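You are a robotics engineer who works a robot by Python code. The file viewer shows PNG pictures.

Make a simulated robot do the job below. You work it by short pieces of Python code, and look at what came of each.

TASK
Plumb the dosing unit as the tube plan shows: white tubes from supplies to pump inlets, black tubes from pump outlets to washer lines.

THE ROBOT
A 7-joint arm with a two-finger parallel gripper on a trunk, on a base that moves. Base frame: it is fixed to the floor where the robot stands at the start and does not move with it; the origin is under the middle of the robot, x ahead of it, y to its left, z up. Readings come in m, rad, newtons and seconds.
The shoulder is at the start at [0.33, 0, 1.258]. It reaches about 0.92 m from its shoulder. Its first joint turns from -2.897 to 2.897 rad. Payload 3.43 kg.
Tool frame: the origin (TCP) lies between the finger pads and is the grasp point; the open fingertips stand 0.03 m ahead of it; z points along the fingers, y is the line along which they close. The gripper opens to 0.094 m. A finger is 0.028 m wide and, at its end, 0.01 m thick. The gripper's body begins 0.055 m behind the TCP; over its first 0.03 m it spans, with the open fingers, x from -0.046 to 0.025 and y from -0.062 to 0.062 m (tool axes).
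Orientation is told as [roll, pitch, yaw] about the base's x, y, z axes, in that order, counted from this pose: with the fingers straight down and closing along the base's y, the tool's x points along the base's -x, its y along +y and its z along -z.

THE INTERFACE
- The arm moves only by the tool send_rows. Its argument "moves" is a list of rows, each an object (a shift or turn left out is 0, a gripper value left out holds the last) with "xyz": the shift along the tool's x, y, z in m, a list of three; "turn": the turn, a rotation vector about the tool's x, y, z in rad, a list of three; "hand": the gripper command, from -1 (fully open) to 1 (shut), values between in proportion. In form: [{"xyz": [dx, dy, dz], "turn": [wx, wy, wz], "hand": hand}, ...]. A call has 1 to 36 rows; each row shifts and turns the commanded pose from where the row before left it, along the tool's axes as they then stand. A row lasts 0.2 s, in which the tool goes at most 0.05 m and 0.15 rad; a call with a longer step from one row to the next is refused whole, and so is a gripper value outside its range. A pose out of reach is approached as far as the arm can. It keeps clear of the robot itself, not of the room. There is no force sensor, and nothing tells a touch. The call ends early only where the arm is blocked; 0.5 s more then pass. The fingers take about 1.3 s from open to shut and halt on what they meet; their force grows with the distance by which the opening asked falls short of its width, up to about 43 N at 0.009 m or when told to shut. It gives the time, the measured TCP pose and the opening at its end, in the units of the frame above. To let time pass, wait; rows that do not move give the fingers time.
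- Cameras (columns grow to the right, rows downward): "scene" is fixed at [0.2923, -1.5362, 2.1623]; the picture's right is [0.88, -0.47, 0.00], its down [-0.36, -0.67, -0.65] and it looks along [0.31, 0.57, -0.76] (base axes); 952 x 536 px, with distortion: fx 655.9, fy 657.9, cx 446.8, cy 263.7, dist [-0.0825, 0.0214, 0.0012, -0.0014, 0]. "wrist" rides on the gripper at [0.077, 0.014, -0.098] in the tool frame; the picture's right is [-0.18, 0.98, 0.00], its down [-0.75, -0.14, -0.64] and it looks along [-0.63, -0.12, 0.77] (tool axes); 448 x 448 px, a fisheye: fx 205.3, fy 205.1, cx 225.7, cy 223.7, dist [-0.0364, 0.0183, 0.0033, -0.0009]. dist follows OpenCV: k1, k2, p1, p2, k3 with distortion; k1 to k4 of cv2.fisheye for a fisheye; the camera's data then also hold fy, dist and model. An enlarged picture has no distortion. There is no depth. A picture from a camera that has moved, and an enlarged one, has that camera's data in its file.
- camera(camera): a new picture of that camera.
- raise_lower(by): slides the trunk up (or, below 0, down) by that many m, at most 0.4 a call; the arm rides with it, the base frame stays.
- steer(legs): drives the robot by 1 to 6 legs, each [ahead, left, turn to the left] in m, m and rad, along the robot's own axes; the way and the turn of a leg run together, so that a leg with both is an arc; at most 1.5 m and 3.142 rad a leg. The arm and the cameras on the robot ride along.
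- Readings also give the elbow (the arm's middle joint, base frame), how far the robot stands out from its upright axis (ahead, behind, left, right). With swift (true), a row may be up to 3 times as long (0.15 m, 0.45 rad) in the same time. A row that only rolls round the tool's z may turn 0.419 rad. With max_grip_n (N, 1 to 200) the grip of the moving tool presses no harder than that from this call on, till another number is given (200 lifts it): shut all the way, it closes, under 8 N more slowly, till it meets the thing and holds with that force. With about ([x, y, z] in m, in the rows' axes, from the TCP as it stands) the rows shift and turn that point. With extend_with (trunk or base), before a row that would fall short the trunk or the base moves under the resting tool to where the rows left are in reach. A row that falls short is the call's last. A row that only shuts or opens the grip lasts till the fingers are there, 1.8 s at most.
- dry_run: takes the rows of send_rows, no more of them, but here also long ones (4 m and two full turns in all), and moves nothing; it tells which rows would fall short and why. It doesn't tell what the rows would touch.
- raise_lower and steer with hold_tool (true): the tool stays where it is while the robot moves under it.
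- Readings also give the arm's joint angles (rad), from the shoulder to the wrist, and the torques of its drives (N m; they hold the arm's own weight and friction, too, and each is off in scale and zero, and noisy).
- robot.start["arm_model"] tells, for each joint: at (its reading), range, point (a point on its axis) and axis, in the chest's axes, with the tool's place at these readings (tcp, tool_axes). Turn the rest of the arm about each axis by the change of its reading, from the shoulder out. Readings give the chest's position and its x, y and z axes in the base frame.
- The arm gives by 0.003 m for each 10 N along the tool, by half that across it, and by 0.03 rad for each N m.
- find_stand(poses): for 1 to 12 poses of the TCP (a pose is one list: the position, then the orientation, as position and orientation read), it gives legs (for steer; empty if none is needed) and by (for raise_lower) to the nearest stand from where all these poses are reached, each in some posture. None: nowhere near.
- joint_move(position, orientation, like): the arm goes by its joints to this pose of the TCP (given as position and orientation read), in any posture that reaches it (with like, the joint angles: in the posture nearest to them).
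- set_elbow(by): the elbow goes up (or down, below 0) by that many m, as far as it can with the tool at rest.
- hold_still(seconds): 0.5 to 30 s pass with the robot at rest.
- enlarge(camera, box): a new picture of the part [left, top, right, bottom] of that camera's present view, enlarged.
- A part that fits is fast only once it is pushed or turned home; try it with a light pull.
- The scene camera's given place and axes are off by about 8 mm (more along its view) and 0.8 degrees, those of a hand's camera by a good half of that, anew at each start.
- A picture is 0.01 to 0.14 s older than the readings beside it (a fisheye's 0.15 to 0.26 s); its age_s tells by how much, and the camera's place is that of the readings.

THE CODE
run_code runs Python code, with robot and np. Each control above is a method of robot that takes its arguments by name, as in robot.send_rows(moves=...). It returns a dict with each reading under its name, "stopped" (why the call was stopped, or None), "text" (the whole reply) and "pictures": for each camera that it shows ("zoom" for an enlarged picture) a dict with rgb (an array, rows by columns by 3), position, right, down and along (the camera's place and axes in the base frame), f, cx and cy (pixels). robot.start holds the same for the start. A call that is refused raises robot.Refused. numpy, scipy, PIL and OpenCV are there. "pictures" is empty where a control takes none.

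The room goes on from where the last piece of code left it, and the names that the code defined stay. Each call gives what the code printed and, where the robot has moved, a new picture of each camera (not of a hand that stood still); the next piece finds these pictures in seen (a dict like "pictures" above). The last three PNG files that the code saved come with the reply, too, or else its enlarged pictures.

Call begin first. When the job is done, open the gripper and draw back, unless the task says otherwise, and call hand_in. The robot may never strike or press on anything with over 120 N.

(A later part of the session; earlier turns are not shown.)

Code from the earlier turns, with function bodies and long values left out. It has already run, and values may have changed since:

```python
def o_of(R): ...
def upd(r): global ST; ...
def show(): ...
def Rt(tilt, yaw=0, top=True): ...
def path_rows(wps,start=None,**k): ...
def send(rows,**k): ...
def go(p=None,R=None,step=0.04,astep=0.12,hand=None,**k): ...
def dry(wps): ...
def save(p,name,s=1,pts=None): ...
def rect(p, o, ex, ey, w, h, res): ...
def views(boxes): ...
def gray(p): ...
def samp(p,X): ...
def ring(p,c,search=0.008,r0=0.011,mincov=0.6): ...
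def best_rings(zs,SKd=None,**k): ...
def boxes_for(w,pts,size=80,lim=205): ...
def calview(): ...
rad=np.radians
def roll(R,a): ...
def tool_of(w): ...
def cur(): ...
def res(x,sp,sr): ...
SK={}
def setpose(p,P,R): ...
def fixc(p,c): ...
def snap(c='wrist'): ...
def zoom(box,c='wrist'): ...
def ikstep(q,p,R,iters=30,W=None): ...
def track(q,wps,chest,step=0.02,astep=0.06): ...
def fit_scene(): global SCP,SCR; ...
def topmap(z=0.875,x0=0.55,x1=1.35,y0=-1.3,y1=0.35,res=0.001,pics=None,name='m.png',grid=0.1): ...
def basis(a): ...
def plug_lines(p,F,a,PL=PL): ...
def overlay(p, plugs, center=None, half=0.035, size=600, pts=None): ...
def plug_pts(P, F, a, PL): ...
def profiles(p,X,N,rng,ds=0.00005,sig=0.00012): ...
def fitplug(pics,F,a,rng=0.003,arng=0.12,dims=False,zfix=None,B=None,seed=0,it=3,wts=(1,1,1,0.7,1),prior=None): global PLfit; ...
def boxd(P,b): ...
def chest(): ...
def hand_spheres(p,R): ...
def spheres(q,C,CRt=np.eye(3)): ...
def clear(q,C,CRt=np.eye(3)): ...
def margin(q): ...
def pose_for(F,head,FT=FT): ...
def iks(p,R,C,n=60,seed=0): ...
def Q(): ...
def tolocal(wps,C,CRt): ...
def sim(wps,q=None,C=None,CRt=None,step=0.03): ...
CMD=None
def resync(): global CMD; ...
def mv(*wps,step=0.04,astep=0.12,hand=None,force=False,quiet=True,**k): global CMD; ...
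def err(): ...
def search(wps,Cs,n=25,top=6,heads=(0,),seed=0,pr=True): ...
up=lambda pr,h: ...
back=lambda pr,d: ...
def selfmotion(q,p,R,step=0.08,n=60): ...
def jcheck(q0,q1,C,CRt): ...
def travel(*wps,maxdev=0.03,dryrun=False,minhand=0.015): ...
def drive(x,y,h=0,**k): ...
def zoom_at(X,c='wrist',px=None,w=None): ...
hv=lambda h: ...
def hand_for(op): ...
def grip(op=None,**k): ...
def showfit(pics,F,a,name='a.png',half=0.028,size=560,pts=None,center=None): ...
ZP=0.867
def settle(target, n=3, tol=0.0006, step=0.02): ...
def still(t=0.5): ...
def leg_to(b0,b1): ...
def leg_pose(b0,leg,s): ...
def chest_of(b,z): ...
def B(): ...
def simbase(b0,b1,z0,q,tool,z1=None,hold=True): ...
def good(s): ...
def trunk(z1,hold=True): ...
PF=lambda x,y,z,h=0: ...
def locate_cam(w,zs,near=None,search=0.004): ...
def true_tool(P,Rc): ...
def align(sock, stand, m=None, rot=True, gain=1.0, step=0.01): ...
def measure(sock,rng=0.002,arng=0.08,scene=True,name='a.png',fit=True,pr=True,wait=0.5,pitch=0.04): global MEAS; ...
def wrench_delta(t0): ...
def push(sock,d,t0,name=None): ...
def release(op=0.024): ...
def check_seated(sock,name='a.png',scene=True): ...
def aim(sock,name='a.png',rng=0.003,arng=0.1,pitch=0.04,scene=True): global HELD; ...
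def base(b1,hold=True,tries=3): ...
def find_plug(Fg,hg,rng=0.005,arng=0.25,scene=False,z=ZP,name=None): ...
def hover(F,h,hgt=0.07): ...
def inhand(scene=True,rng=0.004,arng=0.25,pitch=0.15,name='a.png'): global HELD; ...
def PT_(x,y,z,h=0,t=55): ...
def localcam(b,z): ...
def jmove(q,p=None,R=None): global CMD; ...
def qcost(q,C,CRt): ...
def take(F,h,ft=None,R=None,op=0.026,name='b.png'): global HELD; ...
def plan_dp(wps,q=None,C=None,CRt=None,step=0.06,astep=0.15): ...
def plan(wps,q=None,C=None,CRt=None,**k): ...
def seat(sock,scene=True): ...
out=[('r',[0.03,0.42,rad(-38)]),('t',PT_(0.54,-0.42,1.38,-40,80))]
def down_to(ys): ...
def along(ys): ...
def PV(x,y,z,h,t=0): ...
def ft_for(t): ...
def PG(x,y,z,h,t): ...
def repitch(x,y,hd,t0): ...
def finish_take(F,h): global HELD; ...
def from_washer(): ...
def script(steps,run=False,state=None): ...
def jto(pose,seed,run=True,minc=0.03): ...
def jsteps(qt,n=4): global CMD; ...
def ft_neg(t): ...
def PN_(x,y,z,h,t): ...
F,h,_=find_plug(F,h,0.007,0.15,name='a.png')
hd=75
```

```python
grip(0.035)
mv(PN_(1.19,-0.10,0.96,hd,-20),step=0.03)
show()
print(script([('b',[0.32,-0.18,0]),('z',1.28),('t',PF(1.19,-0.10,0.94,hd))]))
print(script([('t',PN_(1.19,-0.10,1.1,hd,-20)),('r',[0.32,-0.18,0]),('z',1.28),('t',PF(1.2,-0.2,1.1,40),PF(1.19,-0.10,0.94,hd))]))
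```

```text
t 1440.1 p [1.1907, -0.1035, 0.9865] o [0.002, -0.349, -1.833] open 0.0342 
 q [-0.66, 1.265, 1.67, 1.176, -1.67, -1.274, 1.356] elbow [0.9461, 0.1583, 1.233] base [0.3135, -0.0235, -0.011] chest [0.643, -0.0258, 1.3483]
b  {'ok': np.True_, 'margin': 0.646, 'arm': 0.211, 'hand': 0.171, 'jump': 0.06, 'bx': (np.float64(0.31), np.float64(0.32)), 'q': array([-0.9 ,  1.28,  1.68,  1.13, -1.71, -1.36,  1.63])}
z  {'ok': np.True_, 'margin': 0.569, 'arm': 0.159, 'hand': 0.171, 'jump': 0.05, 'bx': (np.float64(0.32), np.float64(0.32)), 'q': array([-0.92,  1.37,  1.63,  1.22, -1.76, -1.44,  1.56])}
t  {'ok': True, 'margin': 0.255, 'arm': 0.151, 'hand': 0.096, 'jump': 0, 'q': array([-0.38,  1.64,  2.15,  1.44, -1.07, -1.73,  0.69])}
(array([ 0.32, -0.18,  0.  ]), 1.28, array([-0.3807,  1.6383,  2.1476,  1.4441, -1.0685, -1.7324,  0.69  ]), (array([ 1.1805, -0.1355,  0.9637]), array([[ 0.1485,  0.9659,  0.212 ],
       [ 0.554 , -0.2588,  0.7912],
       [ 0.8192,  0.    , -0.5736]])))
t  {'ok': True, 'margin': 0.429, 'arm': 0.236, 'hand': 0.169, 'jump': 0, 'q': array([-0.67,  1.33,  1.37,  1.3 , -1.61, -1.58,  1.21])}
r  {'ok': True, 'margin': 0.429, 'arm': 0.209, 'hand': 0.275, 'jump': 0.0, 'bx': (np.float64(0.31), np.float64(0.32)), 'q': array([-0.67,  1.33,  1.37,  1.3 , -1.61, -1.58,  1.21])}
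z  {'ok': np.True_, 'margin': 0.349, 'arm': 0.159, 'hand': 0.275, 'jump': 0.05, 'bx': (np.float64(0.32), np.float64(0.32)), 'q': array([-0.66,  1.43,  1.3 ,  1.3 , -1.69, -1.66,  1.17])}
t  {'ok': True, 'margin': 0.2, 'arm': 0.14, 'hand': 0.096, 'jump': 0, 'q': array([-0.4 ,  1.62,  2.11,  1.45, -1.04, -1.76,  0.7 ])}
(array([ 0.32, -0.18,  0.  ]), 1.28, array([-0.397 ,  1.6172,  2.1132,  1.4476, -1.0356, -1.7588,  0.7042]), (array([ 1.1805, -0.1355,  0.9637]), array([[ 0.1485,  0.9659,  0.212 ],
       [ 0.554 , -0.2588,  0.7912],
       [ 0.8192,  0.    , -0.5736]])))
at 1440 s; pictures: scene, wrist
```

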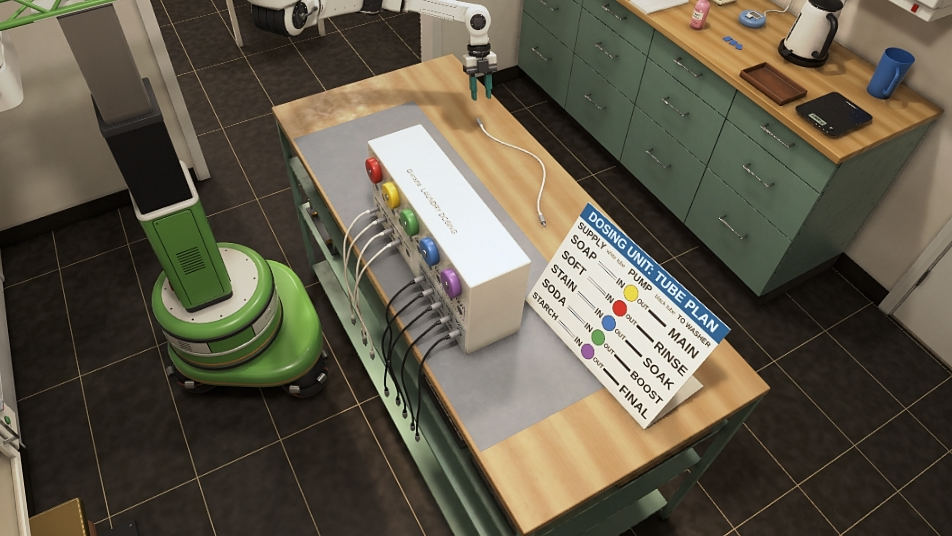

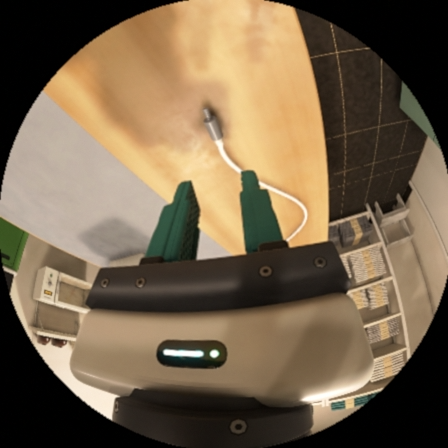

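```python
still(0.5)
r=find_plug(np.array([1.19,-0.10,ZP]),rad(85),rng=0.012,arng=0.4); print(r)
F,h=r[0],r[1]; hd=np.degrees(h); print(F,hd)
script([('b',[0.32,-0.18,0]),('z',1.28),('t',PF(F[0],F[1],0.94,hd))],True)
still(0.6)
r=find_plug(F,h,rng=0.005,arng=0.2,name='a.png'); print(r)
show()
```

```text
plug [ 1.1866 -0.1033  0.867 ] heading 81.6 pitch 0.018 score 0.65
(array([ 1.1866, -0.1033,  0.867 ]), np.float64(1.424974686469106), [{'position': array([ 1.2351, -0.0082,  1.0553]), 'right': array([ 0.9046, -0.421 ,  0.0662]), 'down': array([-0.2676, -0.4402,  0.8571]), 'along': array([-0.3317, -0.7931, -0.5109]), 'f': 960.2, 'cx': 295.2, 'cy': 794.7, 'age_s': 0.199, 'rgb': array([[[116,  82,  49],
        [115,  81,  49],
        [116,  81,  49],
        ...,
        [179, 131,  86],
        [178, 131,  87],
        [179, 132,  88]],

       [[116,  82,  50],
        [116,  82,  51],
        [115,  82,  50],
        ...,
        [179, 132,  88],
        [178, 131,  87],
        [179, 132,  89]],

       [[117,  82,  50],
        [116,  82,  50],
        [118,  84,  53],
        ...,
        [178, 132,  87],
        [180, 133,  88],
        [178, 130,  86]],

       ...,

       [[182, 138,  92],
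        [184, 139,  93],
        [186, 141,  95],
        ...,
        [191, 144,  94],
        [191, 144,  94],
        [191, 145,  94]],

       [[182, 137,  91],
        [185, 141,  95],
        [186, 141,  94],
        ...,
        [191, 144,  94],
        [192, 145,  94],
        [191, 144,  94]],

       [[183, 138,  92],
        [184, 139,  93],
        [185, 140,  95],
        ...,
        [192, 144,  95],
        [192, 144,  94],
        [191, 145,  95]]], shape=(448, 448, 3), dtype=uint8), 'raw': {'position': array([ 1.2311, -0.0067,  1.0534]), 'right': array([ 0.9043, -0.422 ,  0.0652]), 'down': array([-0.2647, -0.4345,  0.8609]), 'along': array([-0.3349, -0.7957, -0.5047]), 'f': 960.2, 'cx': 295.2, 'cy': 794.7, 'age_s': 0.199}, '_f': array([[[115.782 ,  81.7769,  49.4459],
        [115.5054,  81.4478,  49.5593],
        [115.6763,  81.3473,  49.4038],
        ...,
        [178.6655, 131.3989,  86.7867],
        [178.3362, 131.2289,  87.167 ],
        [178.6689, 131.6621,  87.8767]],

       [[116.0533,  81.9452,  50.0551],
        [115.8616,  81.9145,  50.3586],
        [115.7761,  82.0791,  50.3005],
        ...,
        [178.6088, 131.8089,  87.3911],
        [178.4973, 131.4754,  87.4134],
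        [178.6669, 131.5579,  87.9404]],

       [[116.4441,  81.9469,  49.8935],
        [116.2761,  82.0512,  50.2731],
        [116.7757,  82.7393,  51.3206],
        ...,
        [178.2219, 132.2159,  87.2194],
        [179.0228, 132.1948,  87.3616],
        [178.6042, 131.226 ,  86.889 ]],

       ...,

       [[183.0154, 138.6224,  92.4535],
        [184.2582, 139.5045,  93.3091],
        [185.8221, 140.7418,  94.4368],
        ...,
        [191.0591, 144.1959,  94.1685],
        [191.1975, 144.3335,  94.1137],
        [191.1096, 144.552 ,  94.0565]],

       [[183.0165, 138.3487,  92.3436],
        [184.4518, 139.9232,  93.836 ],
        [185.6882, 140.772 ,  94.3245],
        ...,
        [191.2467, 144.1124,  94.1112],
        [191.5831, 144.5006,  94.0565],
        [191.2771, 144.4412,  94.1116]],

       [[183.2295, 138.3425,  92.3442],
        [184.2241, 139.4455,  93.4997],
        [185.1689, 140.2246,  94.3898],
        ...,
        [191.498 , 143.9492,  94.3333],
        [191.7711, 144.3296,  94.2181],
        [191.3328, 144.5536,  94.444 ]]], shape=(448, 448, 3), dtype=float32)}])
[ 1.1866 -0.1033  0.867 ] 81.6450354476575
plug [ 1.1862 -0.1012  0.867 ] heading 81.9 pitch 0.018 score 0.57
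(array([ 1.1862, -0.1012,  0.867 ]), np.float64(1.4285846205330852), [{'position': array([ 1.1947, -0.1813,  1.0844]), 'right': array([ 0.9576, -0.2454, -0.1507]), 'down': array([-0.2775, -0.9261, -0.2557]), 'along': array([-0.0768,  0.2867, -0.9549]), 'f': 1426.7, 'cx': 182.0, 'cy': 279.4, 'age_s': 0.181, 'rgb': array([[[190, 141,  91],
        [189, 140,  90],
        [189, 141,  91],
        ...,
        [167, 127,  85],
        [167, 127,  84],
        [167, 127,  85]],

       [[189, 141,  91],
        [190, 142,  92],
        [189, 141,  91],
        ...,
        [166, 126,  83],
        [167, 128,  85],
        [166, 127,  85]],

       [[189, 141,  90],
        [189, 141,  90],
        [191, 143,  92],
        ...,
        [167, 128,  85],
        [166, 127,  84],
        [167, 128,  86]],

       ...,

       [[126,  88,  53],
        [126,  89,  53],
        [126,  88,  52],
        ...,
        [ 57,  50,  44],
        [ 56,  49,  43],
        [ 56,  50,  44]],

       [[127,  89,  54],
        [126,  88,  52],
        [127,  89,  54],
        ...,
        [ 55,  48,  43],
        [ 56,  50,  45],
        [ 57,  51,  45]],

       [[126,  88,  52],
        [126,  87,  52],
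        [125,  87,  52],
        ...,
        [ 56,  49,  45],
        [ 56,  49,  44],
        [ 56,  50,  44]]], shape=(448, 448, 3), dtype=uint8), 'raw': {'position': array([ 1.1907, -0.1788,  1.0843]), 'right': array([ 0.9577, -0.2446, -0.1519]), 'down': array([-0.2765, -0.9283, -0.2487]), 'along': array([-0.0802,  0.2802, -0.9566]), 'f': 1426.7, 'cx': 182.0, 'cy': 279.4, 'age_s': 0.181}, '_f': array([[[189.5503, 140.8899,  90.8847],
        [189.3339, 140.7791,  90.774 ],
        [189.1775, 140.8995,  90.8918],
        ...,
        [166.9441, 127.0031,  84.6153],
        [166.8895, 127.17  ,  84.448 ],
        [166.7768, 127.1113,  84.7786]],

       [[189.3322, 141.1675,  90.9994],
        [189.5271, 141.3873,  91.2192],
        [189.3626, 141.1971,  91.0268],
        ...,
        [166.6371, 126.9142,  84.1699],
        [166.6682, 127.3894,  84.587 ],
        [166.4969, 127.3245,  84.9917]],

       [[189.0659, 141.0625,  90.2297],
        [189.3587, 141.3583,  90.5243],
        [190.0477, 142.0486,  91.2145],
        ...,
        [166.5549, 127.274 ,  84.4759],
        [166.3318, 127.2162,  84.5507],
        [166.5006, 127.2723,  85.1042]],

       ...,

       [[126.1641,  88.5511,  52.9934],
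        [125.9133,  88.5216,  52.6631],
        [125.6682,  87.9458,  52.1715],
        ...,
        [ 56.471 ,  49.4989,  43.9479],
        [ 56.1124,  49.3883,  43.5606],
        [ 56.0043,  49.7229,  43.8893]],

       [[126.4457,  88.4483,  53.0579],
        [126.1902,  88.1949,  52.5806],
        [126.276 ,  88.418 ,  53.0276],
        ...,
        [ 55.644 ,  48.7564,  43.8903],
        [ 56.027 ,  49.6366,  44.3616],
        [ 56.4381,  50.3225,  44.6047]],

       [[126.2181,  88.    ,  52.448 ],
        [125.9997,  87.5633,  52.226 ],
        [125.7782,  87.8347,  52.6085],
        ...,
        [ 55.6729,  48.7303,  44.3314],
        [ 55.9991,  49.3853,  44.3279],
        [ 56.2181,  49.9915,  44.3294]]], shape=(448, 448, 3), dtype=float32)}])
t 1449.8 p [1.1824, -0.1393, 0.9638] o [-0.001, 0.961, -1.715] open 0.0342 
 q [-0.346, 1.618, 2.115, 1.354, -1.124, -1.796, 0.674] elbow [1.0068, -0.0783, 1.2716] base [0.3203, -0.1785, 0.007] chest [0.6497, -0.1772, 1.2745]
at 1450 s; pictures: scene, wrist, a.png
```

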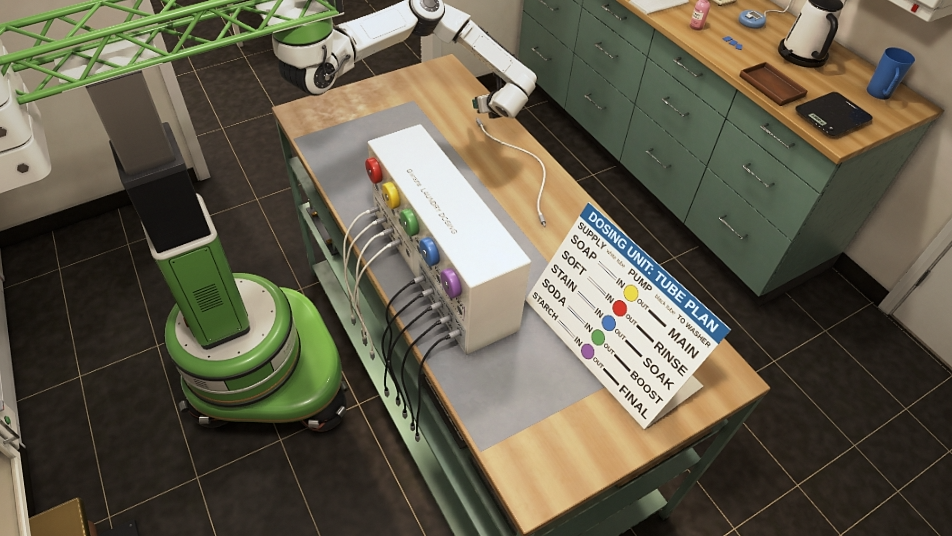

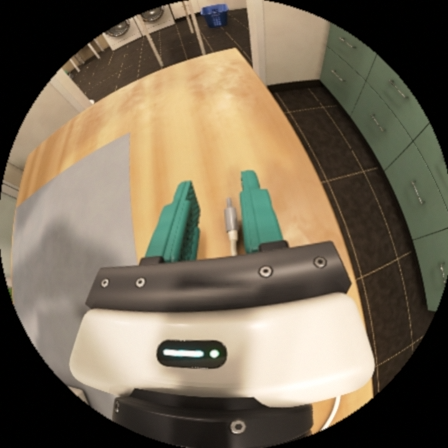

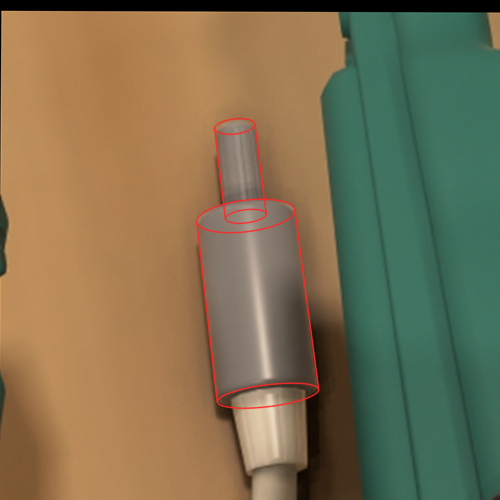

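```python
F,h=r[0],r[1]
take(F,h)
show()
ys=SK['STARCH'][1]
carry=[('Z',1.39),('t',PT_(1.2,-0.2,1.2,30,60),PT_(1.2,-0.35,1.40,-25,80)),('r',[0.2,0.42,rad(-22)])]
s=script(carry+out+down_to(ys)+[('t',PF(0.6,ys,0.93,0))])
print(down_to(ys))
```

```text
height, force: [(0.6, 0.1), (-0.6, 0.0)] grasp error mm [-0.5  1.2  0.2] opening 0.0127
opening lifted 0.0127
t 1460.1 p [1.1815, -0.1374, 0.9297] o [-0.001, 0.96, -1.717] open 0.0127 
 q [-0.333, 1.552, 2.133, 1.304, -1.08, -1.77, 0.667] elbow [1.0093, -0.0829, 1.246] base [0.3203, -0.1785, 0.007] chest [0.6497, -0.1772, 1.2749]
Z  {'ok': True, 'margin': 0.237, 'arm': 0.119, 'hand': 0.064, 'jump': 0.0, 'bx': (np.float64(0.32), np.float64(0.32)), 'q': array([-0.33,  1.55,  2.13,  1.3 , -1.08, -1.77,  0.67])}
t  {'ok': True, 'margin': 0.202, 'arm': 0.167, 'hand': 0.179, 'jump': 0, 'q': array([-0.75,  1.23,  1.  ,  2.26, -0.59, -1.25,  2.36])}
r  {'ok': True, 'margin': 0.303, 'arm': 0.244, 'hand': 0.285, 'jump': 0.0, 'bx': (np.float64(0.2), np.float64(0.32)), 'q': array([-0.75,  1.23,  1.  ,  2.26, -0.59, -1.25,  2.36])}
r  {'ok': True, 'margin': 0.303, 'arm': 0.363, 'hand': 0.317, 'jump': 0.0, 'bx': (np.float64(0.03), np.float64(0.2)), 'q': array([-0.75,  1.23,  1.  ,  2.26, -0.59, -1.25,  2.36])}
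t  {'ok': True, 'margin': 0.236, 'arm': 0.329, 'hand': 0.313, 'jump': 0, 'q': array([-0.04,  1.35,  1.11,  1.86,  0.01, -1.77,  2.05])}
Z  {'ok': True, 'margin': 0.236, 'arm': 0.289, 'hand': 0.266, 'jump': 0.0, 'bx': (np.float64(0.03), np.float64(0.03)), 'q': array([-0.04,  1.35,  1.11,  1.86,  0.01, -1.77,  2.05])}
t  {'ok': True, 'margin': 0.225, 'arm': 0.245, 'hand': 0.188, 'jump': 0, 'q': array([ 0.26,  1.39,  1.58,  1.01, -0.47, -1.6 ,  1.42])}
b  {'ok': np.True_, 'margin': 0.255, 'arm': 0.21, 'hand': 0.188, 'jump': 0.2, 'bx': (np.float64(0.03), np.float64(0.04)), 'q': array([-1.19,  1.55,  1.86,  1.94, -0.51, -1.58,  1.24])}
t  {'ok': True, 'margin': 0.252, 'arm': 0.232, 'hand': 0.188, 'jump': 0, 'q': array([-1.26,  1.16,  1.63,  1.92, -0.2 , -1.76,  1.55])}
b  {'ok': np.True_, 'margin': 0.252, 'arm': 0.232, 'hand': 0.194, 'jump': 0.16, 'bx': (np.float64(0.03), np.float64(0.12)), 'q': array([-2.32,  1.38,  1.89,  2.23, -0.26, -1.43,  1.51])}
t  {'ok': True, 'margin': 0.355, 'arm': 0.26, 'hand': 0.193, 'jump': 0, 'q': array([-2.22,  1.36,  1.86,  2.18, -0.28, -1.63,  1.4 ])}
t  {'ok': True, 'margin': 0.389, 'arm': 0.218, 'hand': 0.152, 'jump': 0, 'q': array([-1.95,  1.3 ,  1.83,  1.84, -0.28, -1.55,  1.38])}
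[('Z', 1.3), ('t', (array([ 0.5139, -0.4292,  1.1634]), array([[ 0.2962, -0.5   ,  0.8138],
       [-0.171 , -0.866 , -0.4698],
       [ 0.9397,  0.    , -0.342 ]])), (array([ 0.5245, -0.4405,  1.0237]), array([[ 0.554 , -0.2588,  0.7912],
       [-0.1485, -0.9659, -0.212 ],
       [ 0.8192,  0.    , -0.5736]]))), ('b', [0.03, 0.25, np.float64(-1.2566370614359172)]), ('t', (array([ 0.5238, -0.4436,  0.9937]), array([[ 0.5649, -0.1736,  0.8067],
       [-0.0996, -0.9848, -0.1422],
       [ 0.8192,  0.    , -0.5736]]))), ('b', [0.12, 0.05, np.float64(-1.710422666954443)]), ('t', (array([ 0.5232, -0.45  ,  0.9937]), array([[ 0.5736,  0.    ,  0.8192],
       [ 0.    , -1.    ,  0.    ],
       [ 0.8192,  0.    , -0.5736]])))]
at 1460 s; pictures: scene, wrist, b.png
```

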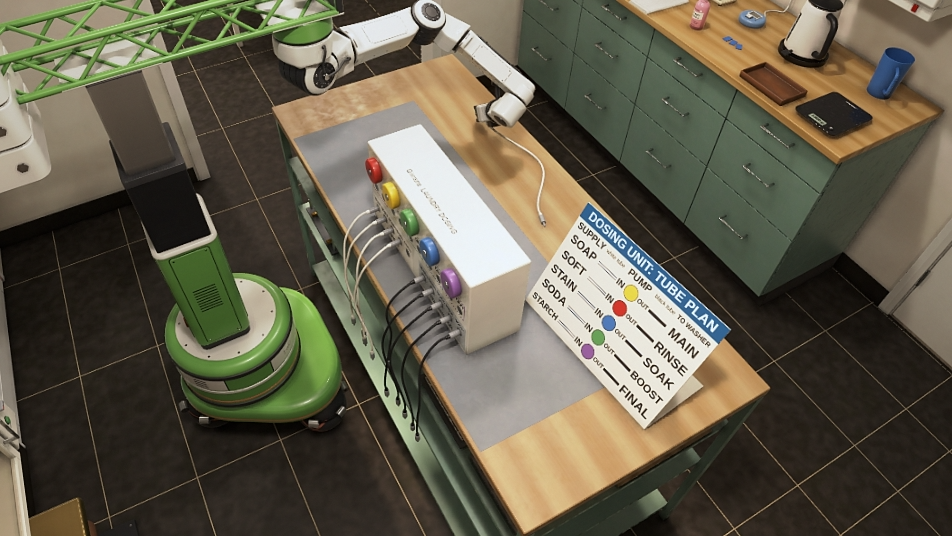

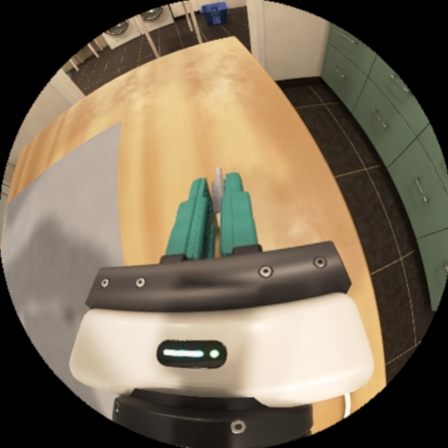

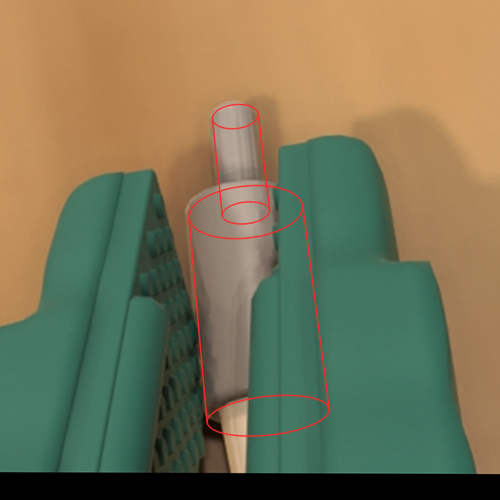

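```python
script(carry,True)
still(2)
show()
```

```text
joint move refused, by rows instead [-0.75  1.24  1.1   2.32 -0.42 -1.52  2.14]
STOPPED: stopped in row 5: the arm was blocked (arm near the robot's body); the commanded pose is now the measured one
time_s: 1466.8
position: [1.165, -0.281, 1.3357]
orientation: [0.128, 1.246, -3.057]
opening: 0.0127
joint angles: [-0.778, 1.559, 1.283, 2.286, -0.518, -1.545, 1.773]
joint torques: [0.67, 16.54, -8.99, -0.59, 0.76, 0.07, 0.09]
elbow: [0.9384, 0.0589, 1.3792]
joints allow a turn about the tool's z of: [0.0, -6.283]
trunk travel left (down, up): [-0.581, 0.029]
robot x, y, heading: [0.3202, -0.1784, 0.007]
stands out: [0.877, 0.45, 0.309, 0.341]
chest position: [0.6504, -0.1763, 1.374]
chest axes: [[1.0, 0.0069, -0.0001], [-0.0069, 1.0, -0.0002], [0.0001, 0.0002, 1.0]]
stopped in row 5: the arm was blocked (arm near the robot's body); the commanded pose is now the measured one
Traceback (most recent call last):
  File "code25", line 48, in travel
    for k in keys[1:-1]: jmove(qs[k])
                         ~~~~~^^^^^^^
  File "code63", line 8, in jmove
    print('joint move refused, by rows instead',np.round(q,2));mv((p,R));return
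                                                               ~~^^^^^^^
  File "code22", line 22, in mv
    try: r=send(rows,**k)
           ~~~~^^^^^^^^^^
  File "code4", line 21, in send
    if r.get('stopped'): print(r['text']);raise RuntimeError('stopped')
                                          ^^^^^^^^^^^^^^^^^^^^^^^^^^^^^
RuntimeError: stopped
at 1467 s; pictures: scene, wrist
```

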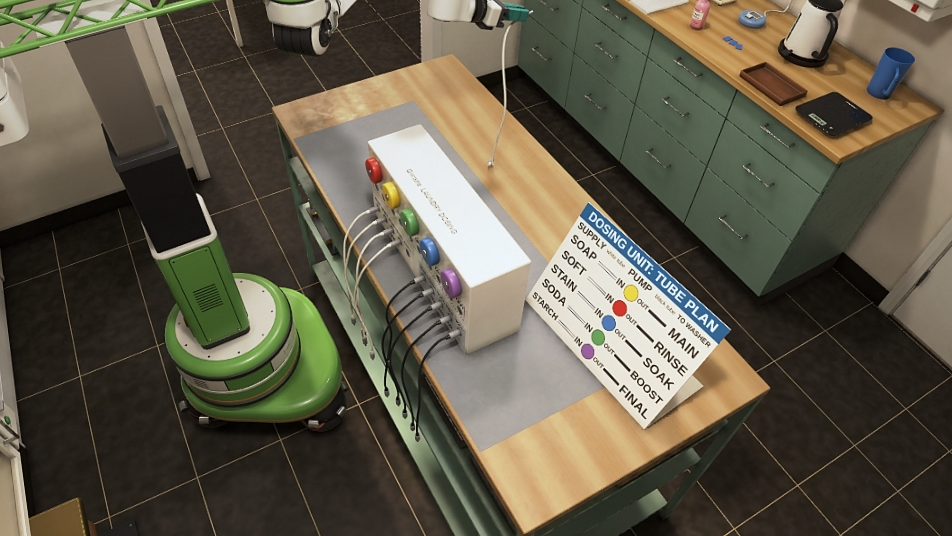

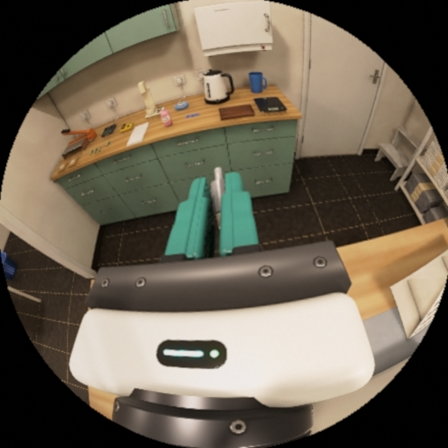

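```python
still(0.5); resync(); show()
st=[('b',[0.25,-0.18,0]),('t',PT_(1.2,-0.35,1.40,-25,80)),('r',[0.15,0.42,rad(-22)])]
s=script(st+out+down_to(ys)+[('t',PF(0.6,ys,0.93,0))])
```

```text
t 1471.8 p [1.1647, -0.2824, 1.3342] o [0.13, 1.246, -3.057] open 0.0127 
 q [-0.777, 1.559, 1.285, 2.286, -0.518, -1.546, 1.772] elbow [0.9403, 0.0603, 1.3798] base [0.3203, -0.1785, 0.007] chest [0.6506, -0.1765, 1.374]
b  {'ok': np.True_, 'margin': 0.276, 'arm': 0.233, 'hand': 0.26, 'jump': 0.11, 'bx': (np.float64(0.25), np.float64(0.32)), 'q': array([-0.75,  1.55,  1.31,  2.07, -0.5 , -1.37,  1.86])}
t  {'ok': True, 'margin': 0.49, 'arm': 0.233, 'hand': 0.26, 'jump': 0, 'q': array([-0.69,  1.25,  0.97,  2.01, -0.64, -1.1 ,  2.49])}
r  {'ok': True, 'margin': 0.51, 'arm': 0.241, 'hand': 0.286, 'jump': 0.0, 'bx': (np.float64(0.15), np.float64(0.25)), 'q': array([-0.69,  1.25,  0.97,  2.01, -0.64, -1.1 ,  2.49])}
r  {'ok': True, 'margin': 0.51, 'arm': 0.351, 'hand': 0.284, 'jump': 0.0, 'bx': (np.float64(0.03), np.float64(0.15)), 'q': array([-0.69,  1.25,  0.97,  2.01, -0.64, -1.1 ,  2.49])}
t  {'ok': True, 'margin': 0.229, 'arm': 0.328, 'hand': 0.282, 'jump': 0, 'q': array([-0.05,  1.4 ,  1.11,  1.85, -0.04, -1.78,  2.03])}
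Z  {'ok': True, 'margin': 0.229, 'arm': 0.294, 'hand': 0.276, 'jump': 0.0, 'bx': (np.float64(0.03), np.float64(0.03)), 'q': array([-0.05,  1.4 ,  1.11,  1.85, -0.04, -1.78,  2.03])}
t  {'ok': True, 'margin': 0.219, 'arm': 0.245, 'hand': 0.188, 'jump': 0, 'q': array([ 0.26,  1.39,  1.57,  1.01, -0.46, -1.6 ,  1.43])}
b  {'ok': np.True_, 'margin': 0.25, 'arm': 0.21, 'hand': 0.188, 'jump': 0.2, 'bx': (np.float64(0.03), np.float64(0.04)), 'q': array([-1.19,  1.54,  1.85,  1.95, -0.5 , -1.59,  1.25])}
t  {'ok': True, 'margin': 0.259, 'arm': 0.23, 'hand': 0.188, 'jump': 0, 'q': array([-1.25,  1.19,  1.65,  1.91, -0.23, -1.75,  1.51])}
b  {'ok': np.True_, 'margin': 0.259, 'arm': 0.23, 'hand': 0.194, 'jump': 0.15, 'bx': (np.float64(0.03), np.float64(0.12)), 'q': array([-2.3 ,  1.41,  1.91,  2.23, -0.27, -1.43,  1.47])}
t  {'ok': True, 'margin': 0.354, 'arm': 0.26, 'hand': 0.193, 'jump': 0, 'q': array([-2.22,  1.35,  1.85,  2.18, -0.28, -1.64,  1.41])}
t  {'ok': True, 'margin': 0.387, 'arm': 0.218, 'hand': 0.152, 'jump': 0, 'q': array([-1.96,  1.29,  1.83,  1.85, -0.27, -1.55,  1.39])}
at 1472 s; pictures: scene, wrist
```

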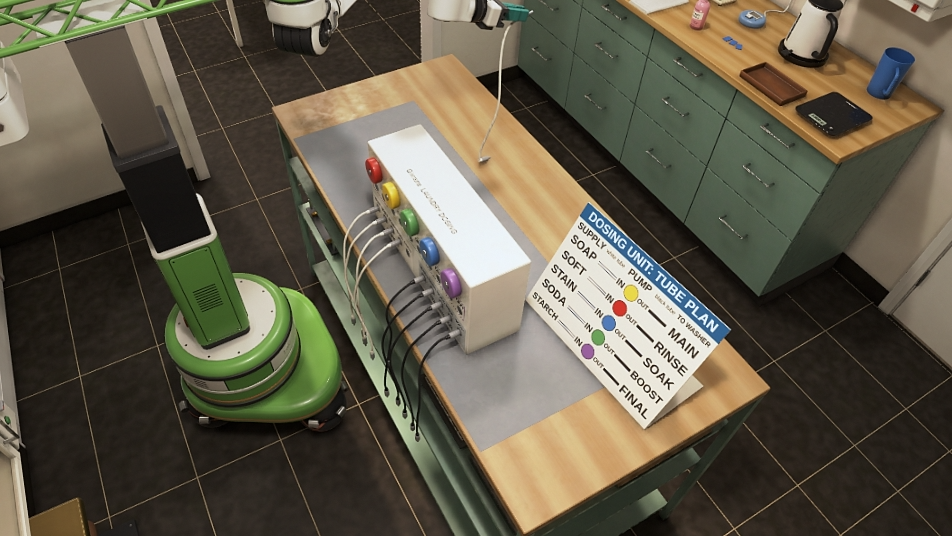

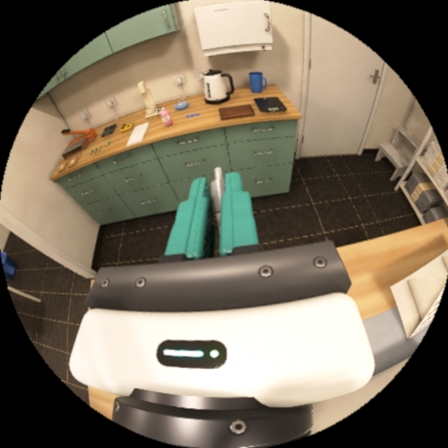

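```python
script(st,True)
still(2)
show()
```

```text
joint move refused, by rows instead [-0.7   1.25  0.97  2.02 -0.64 -1.1   2.49]
STOPPED: stopped in row 3: the arm was blocked (arm near the robot's body); the commanded pose is now the measured one
time_s: 1476.2
position: [1.1649, -0.2994, 1.3567]
orientation: [0.13, 1.296, 3.103]
opening: 0.0127
joint angles: [-0.77, 1.545, 1.262, 2.063, -0.529, -1.253, 1.944]
joint torques: [0.25, 19.08, -9.83, -0.46, 0.44, 0.26, 0.08]
elbow: [0.8737, 0.0517, 1.3749]
joints allow a turn about the tool's z of: [0.0, -6.283]
trunk travel left (down, up): [-0.572, 0.038]
robot x, y, heading: [0.2528, -0.1797, -0.003]
stands out: [0.948, 0.45, 0.308, 0.34]
chest position: [0.5803, -0.1803, 1.3705]
chest axes: [[1.0, -0.0019, -0.0002], [0.0019, 1.0, -0.0001], [0.0002, 0.0001, 1.0]]
stopped in row 3: the arm was blocked (arm near the robot's body); the commanded pose is now the measured one
Traceback (most recent call last):
  File "code25", line 49, in travel
    jmove(qs[-1],np.array(wps[-1][0],float),wps[-1][1]);return qs
    ~~~~~^^^^^^^^^^^^^^^^^^^^^^^^^^^^^^^^^^^^^^^^^^^^^^
  File "code63", line 8, in jmove
    print('joint move refused, by rows instead',np.round(q,2));mv((p,R));return
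                                                               ~~^^^^^^^
  File "code22", line 22, in mv
    try: r=send(rows,**k)
           ~~~~^^^^^^^^^^
  File "code4", line 21, in send
    if r.get('stopped'): print(r['text']);raise RuntimeError('stopped')
                                          ^^^^^^^^^^^^^^^^^^^^^^^^^^^^^
RuntimeError: stopped
at 1477 s; pictures: scene, wrist
```

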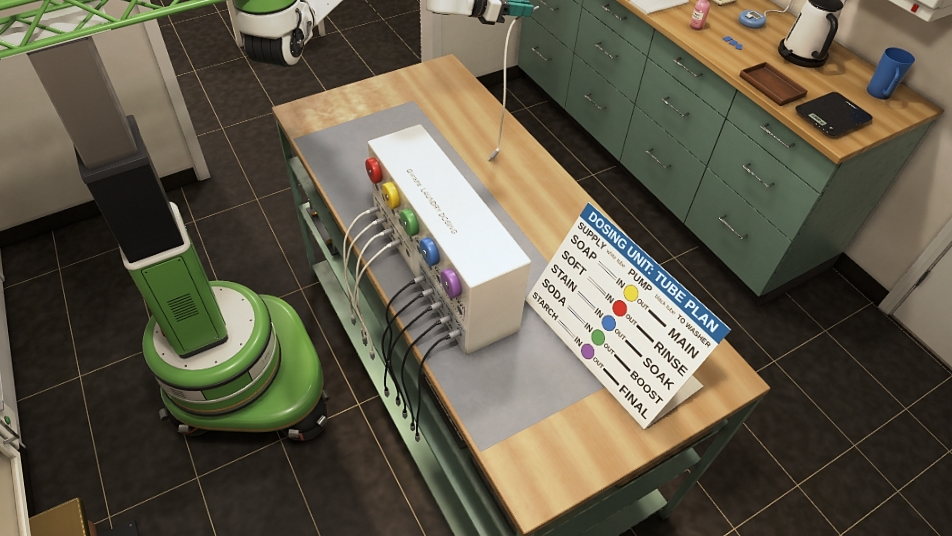

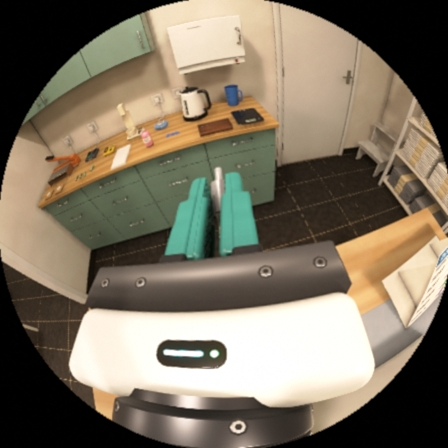

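```python
r=robot.set_elbow(by=-0.10); upd(r); print(r['text'][:200]); still(0.5); resync(); show()
```

```text
time_s: 1481.8
position: [1.1651, -0.2995, 1.3565]
orientation: [0.127, 1.294, 3.103]
opening: 0.0127
joint angles: [-0.71, 1.29, 1.079, 2.077, -0.456, -1.358, 2.213]
joint torques: [-0.34, 19.58, -8.
t 1482.5 p [1.165, -0.2997, 1.3565] o [0.126, 1.292, 3.102] open 0.0127 
 q [-0.712, 1.29, 1.079, 2.077, -0.456, -1.356, 2.211] elbow [0.8761, 0.0281, 1.2851] base [0.2528, -0.1797, -0.003] chest [0.5815, -0.1816, 1.3731]
at 1483 s; pictures: scene, wrist
```

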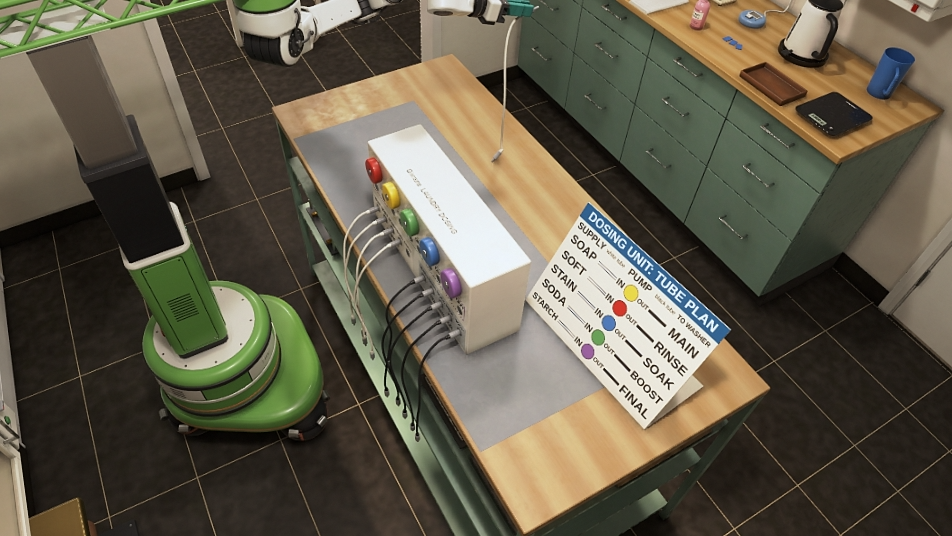

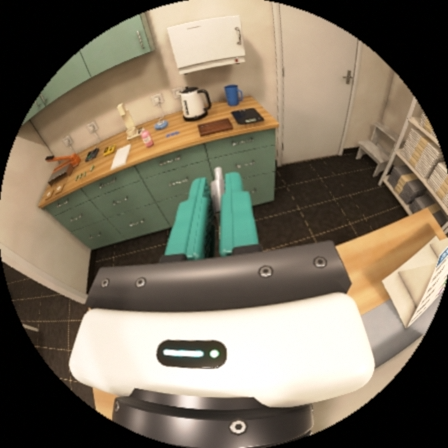

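```python
script(st[1:],True)
still(2)
show()
```

```text
joint move refused, by rows instead [-0.7   1.25  0.97  2.02 -0.64 -1.1   2.49]
t 1493.7 p [0.943, -0.0547, 1.4065] o [0.001, 1.401, 2.338] open 0.0127 
 q [-0.74, 1.342, 1.042, 2.011, -0.654, -1.047, 2.395] elbow [0.8079, 0.3948, 1.3097] base [0.1508, 0.4115, -0.379] chest [0.4542, 0.2954, 1.372]
at 1494 s; pictures: scene, wrist
```

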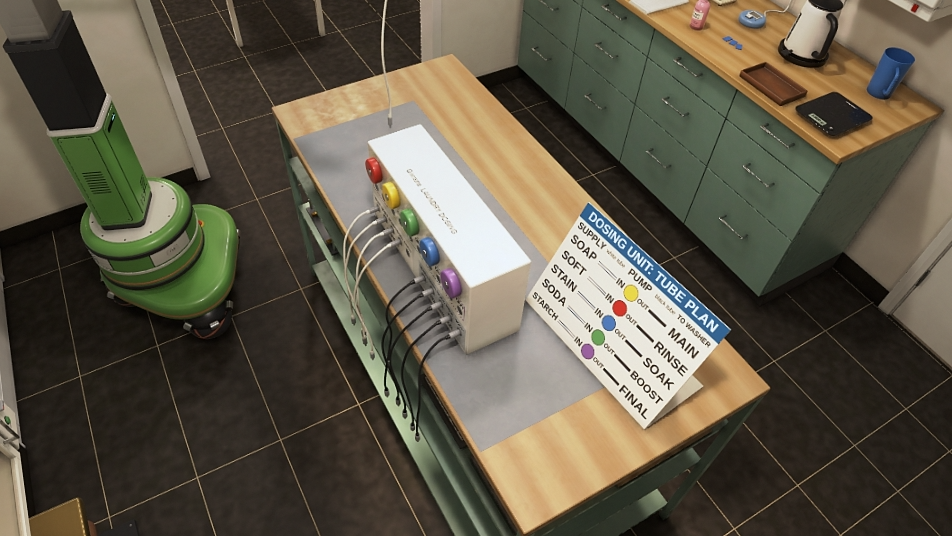

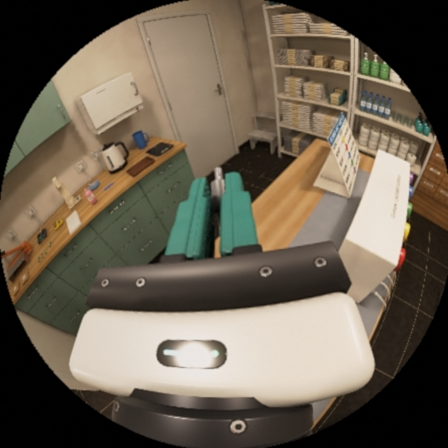

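```python
script(out,True)
still(10)
show()
```

```text
posture differs [-0.061  1.84   1.518  1.738 -0.445 -1.637  1.562] [-0.0169  1.3652  1.0752  1.8227 -0.0007 -1.7563  2.0776]
t 1511.6 p [0.5072, -0.3908, 1.3859] o [0.015, 1.399, 2.453] open 0.0127 
 q [-0.061, 1.84, 1.518, 1.738, -0.445, -1.637, 1.562] elbow [0.5633, -0.0093, 1.4696] base [0.0243, 0.4236, -0.649] chest [0.2882, 0.2233, 1.3736]
at 1512 s; pictures: scene, wrist
```

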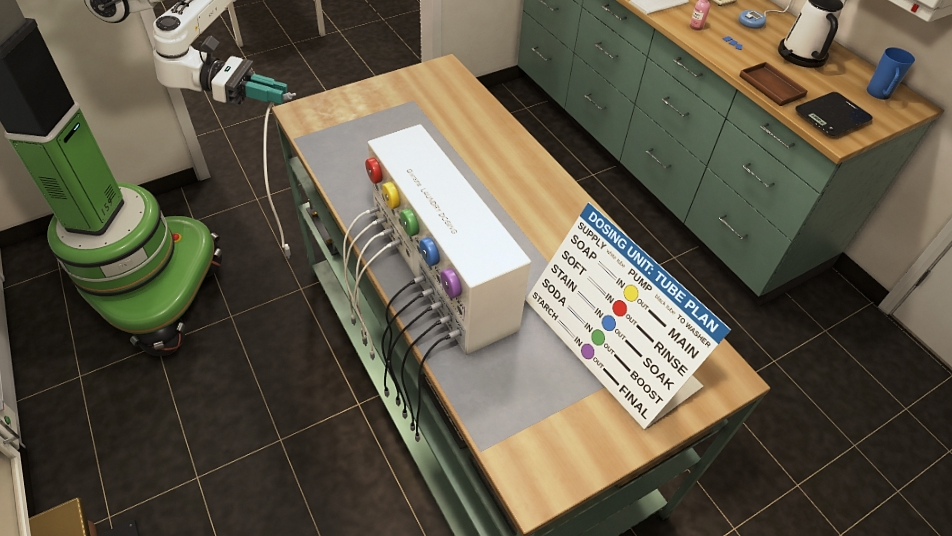

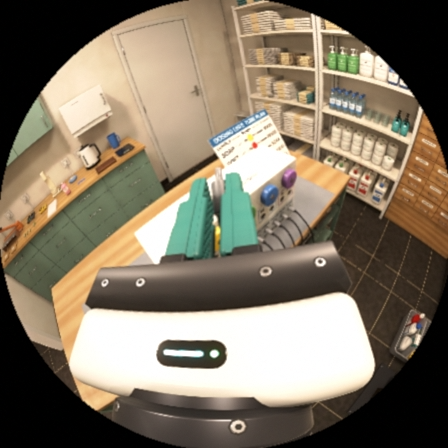

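```python
r=robot.set_elbow(by=-0.14); upd(r); still(0.5); resync(); show()
s=script(down_to(ys)+[('t',PF(0.6,ys,0.93,0))])
```

```text
t 1517.8 p [0.5075, -0.3911, 1.3857] o [0.012, 1.398, 2.452] open 0.0127 
 q [-0.052, 1.578, 1.213, 1.777, -0.206, -1.74, 1.897] elbow [0.5734, -0.0153, 1.3686] base [0.0243, 0.4236, -0.649] chest [0.2867, 0.2229, 1.3501]
Z  {'ok': True, 'margin': 0.267, 'arm': 0.327, 'hand': 0.292, 'jump': 0.0, 'bx': (np.float64(0.02), np.float64(0.02)), 'q': array([-0.05,  1.58,  1.21,  1.78, -0.21, -1.74,  1.9 ])}
t  {'ok': True, 'margin': 0.234, 'arm': 0.249, 'hand': 0.188, 'jump': 0, 'q': array([ 0.3 ,  1.38,  1.55,  0.96, -0.45, -1.58,  1.45])}
b  {'ok': np.True_, 'margin': 0.251, 'arm': 0.21, 'hand': 0.188, 'jump': 0.19, 'bx': (np.float64(0.02), np.float64(0.04)), 'q': array([-1.19,  1.53,  1.85,  1.95, -0.5 , -1.59,  1.26])}
t  {'ok': True, 'margin': 0.257, 'arm': 0.231, 'hand': 0.188, 'jump': 0, 'q': array([-1.25,  1.18,  1.65,  1.92, -0.22, -1.75,  1.52])}
b  {'ok': np.True_, 'margin': 0.257, 'arm': 0.23, 'hand': 0.194, 'jump': 0.15, 'bx': (np.float64(0.03), np.float64(0.12)), 'q': array([-2.31,  1.4 ,  1.9 ,  2.23, -0.26, -1.43,  1.48])}
t  {'ok': True, 'margin': 0.353, 'arm': 0.26, 'hand': 0.193, 'jump': 0, 'q': array([-2.23,  1.34,  1.85,  2.18, -0.27, -1.64,  1.42])}
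t  {'ok': True, 'margin': 0.395, 'arm': 0.218, 'hand': 0.152, 'jump': 0, 'q': array([-1.96,  1.28,  1.82,  1.85, -0.27, -1.56,  1.4 ])}
at 1518 s; pictures: scene, wrist
```

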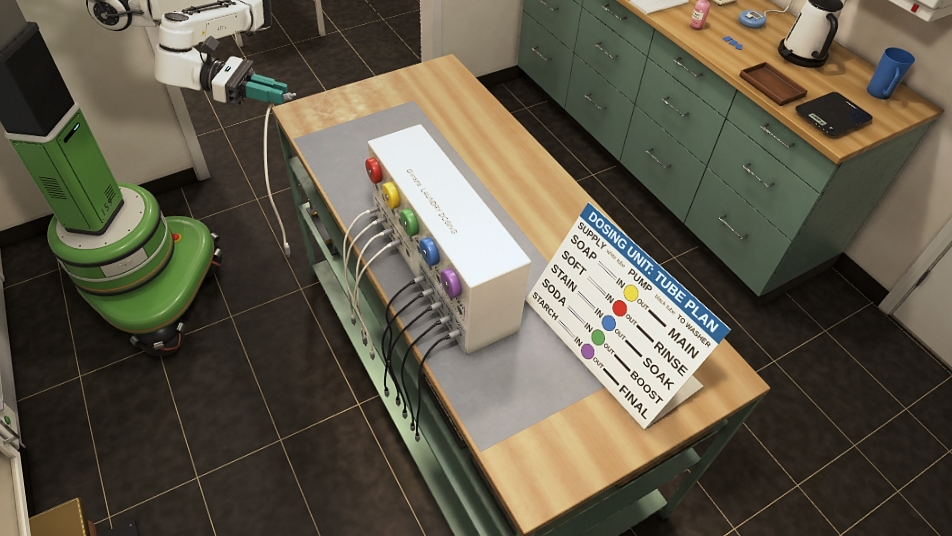

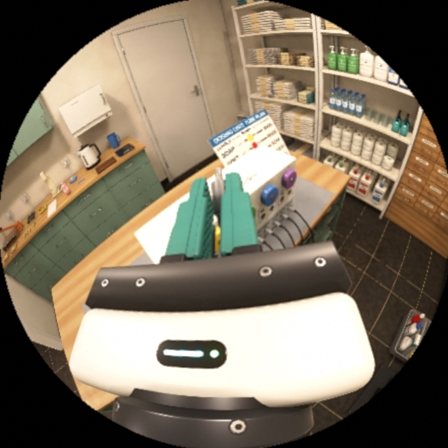

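```python
script(down_to(ys),True)
still(4)
script([('t',PF(0.6,ys,0.93,0))],True)
still(8)
show()
```

```text
base landed [ 0.0418  0.2837 -1.126 ] for [ 0.03    0.25   -1.2566] [-0.909  1.442  1.761  1.873 -0.471 -1.721  1.286] cut short: leg 1
t 1557.2 p [0.5635, -0.5391, 0.9528] o [0.006, 0.961, -3.137] open 0.0127 
 q [-2.002, 1.26, 1.798, 1.841, -0.25, -1.534, 1.438] elbow [0.4128, -0.2197, 1.1804] base [0.1135, 0.044, -1.723] chest [0.0635, -0.2854, 1.2994]
at 1557 s; pictures: scene, wrist
```

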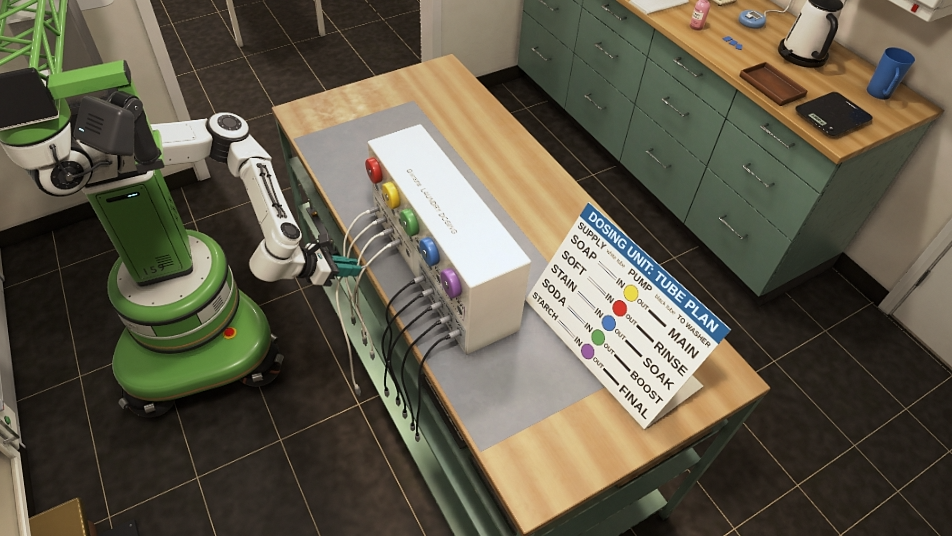

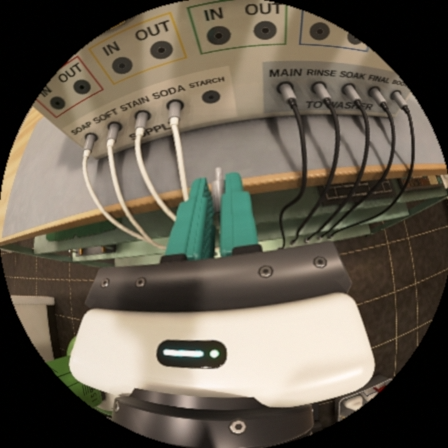

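```python
mv(PF(0.69,ys,0.917),step=0.006)
aim('STARCH')
```

```text
rings 7 0.16 corr [-0.9 -0.3  0.6] | tip-sock [-23.82   1.14   1.71] axis [ 1.    0.   -0.01] sc 0.48 | held [ 1.2  0.3 43.5] [ 0.565 -0.     0.825]
rings 7 0.25 corr [-0.7  1.2 -0.2] | tip-sock [-5.77 -0.94 -0.34] axis [ 1.    -0.004  0.007] sc 0.47 | held [ 1.2  0.4 43.3] [0.569 0.005 0.822]
at 1570 s; pictures: scene, wrist, a.png
```

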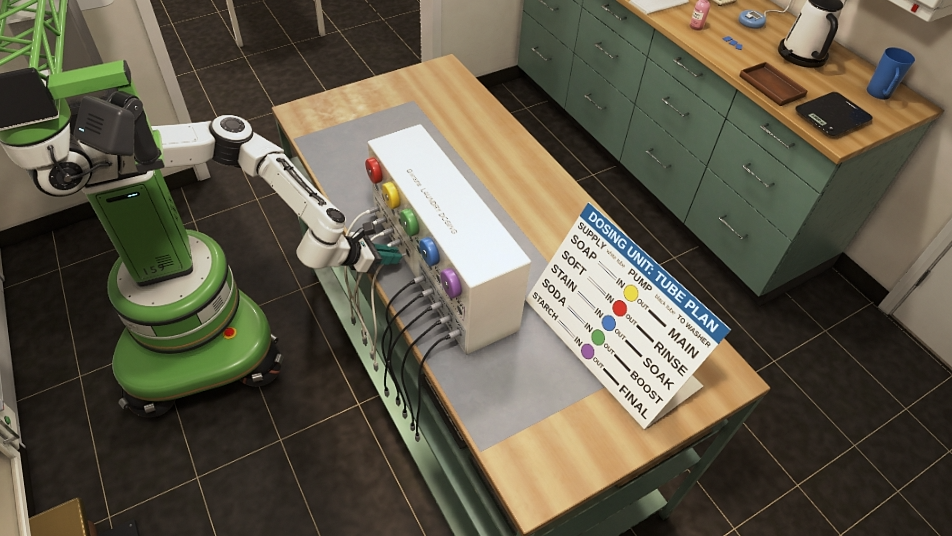

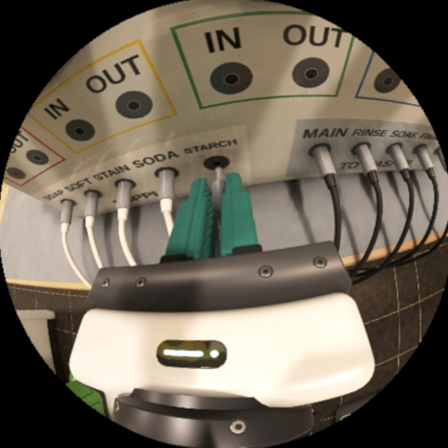

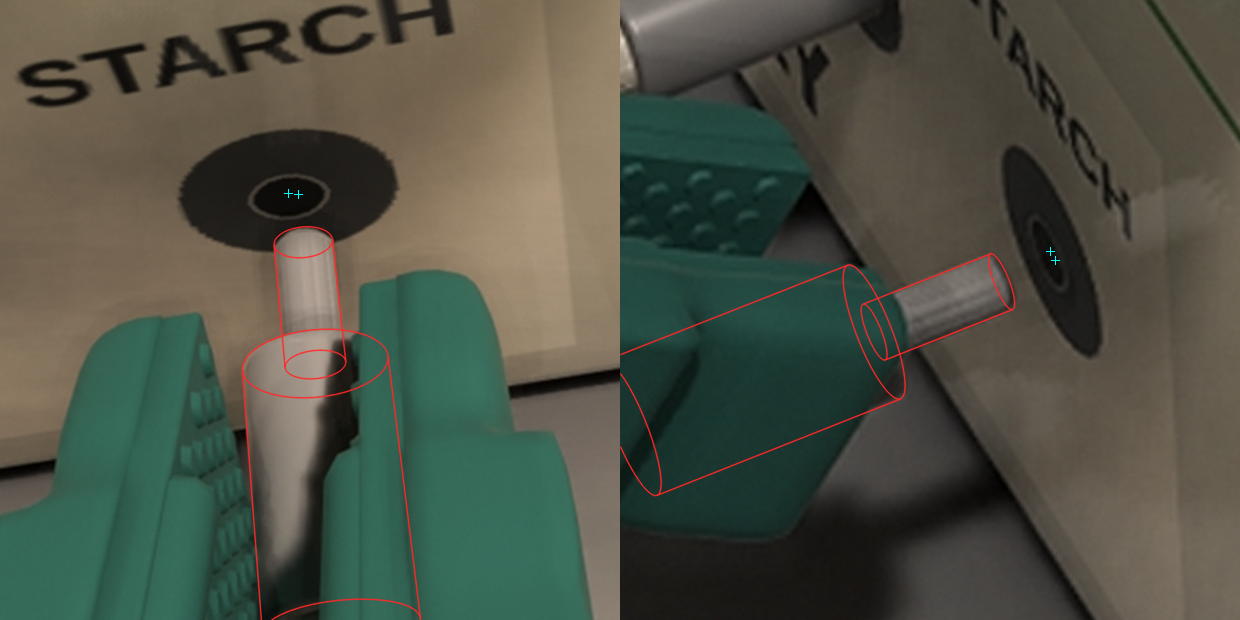

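```python
seat('STARCH')
show()
```

```text
aimed [-1.55  0.06  0.41] [ 1.    -0.004 -0.005] 1
0.0/-1N 2.2/2N 4.2/7N 7.6/7N 8.2/12N 8.9/13N 9.5/17N 13.2/12N 13.5/17N 13.6/21N 13.5/-1N 13.5/-4N
depth 13.6, after pull 13.5 OK side [-0.1 -0.1]
STARCH rings 11 body front - socket, mm [-0.21  0.01  0.05] axis [ 1.    -0.002  0.009] 0.55
t 1593.0 p [0.6524, -0.5378, 0.9909] o [-0.008, 0.96, 3.142] open 0.0235 
 q [-1.983, 1.342, 1.705, 1.609, -0.363, -1.347, 1.581] elbow [0.4244, -0.2254, 1.2129] base [0.1135, 0.044, -1.723] chest [0.0649, -0.2834, 1.2988]
at 1593 s; pictures: scene, wrist, b.png
```

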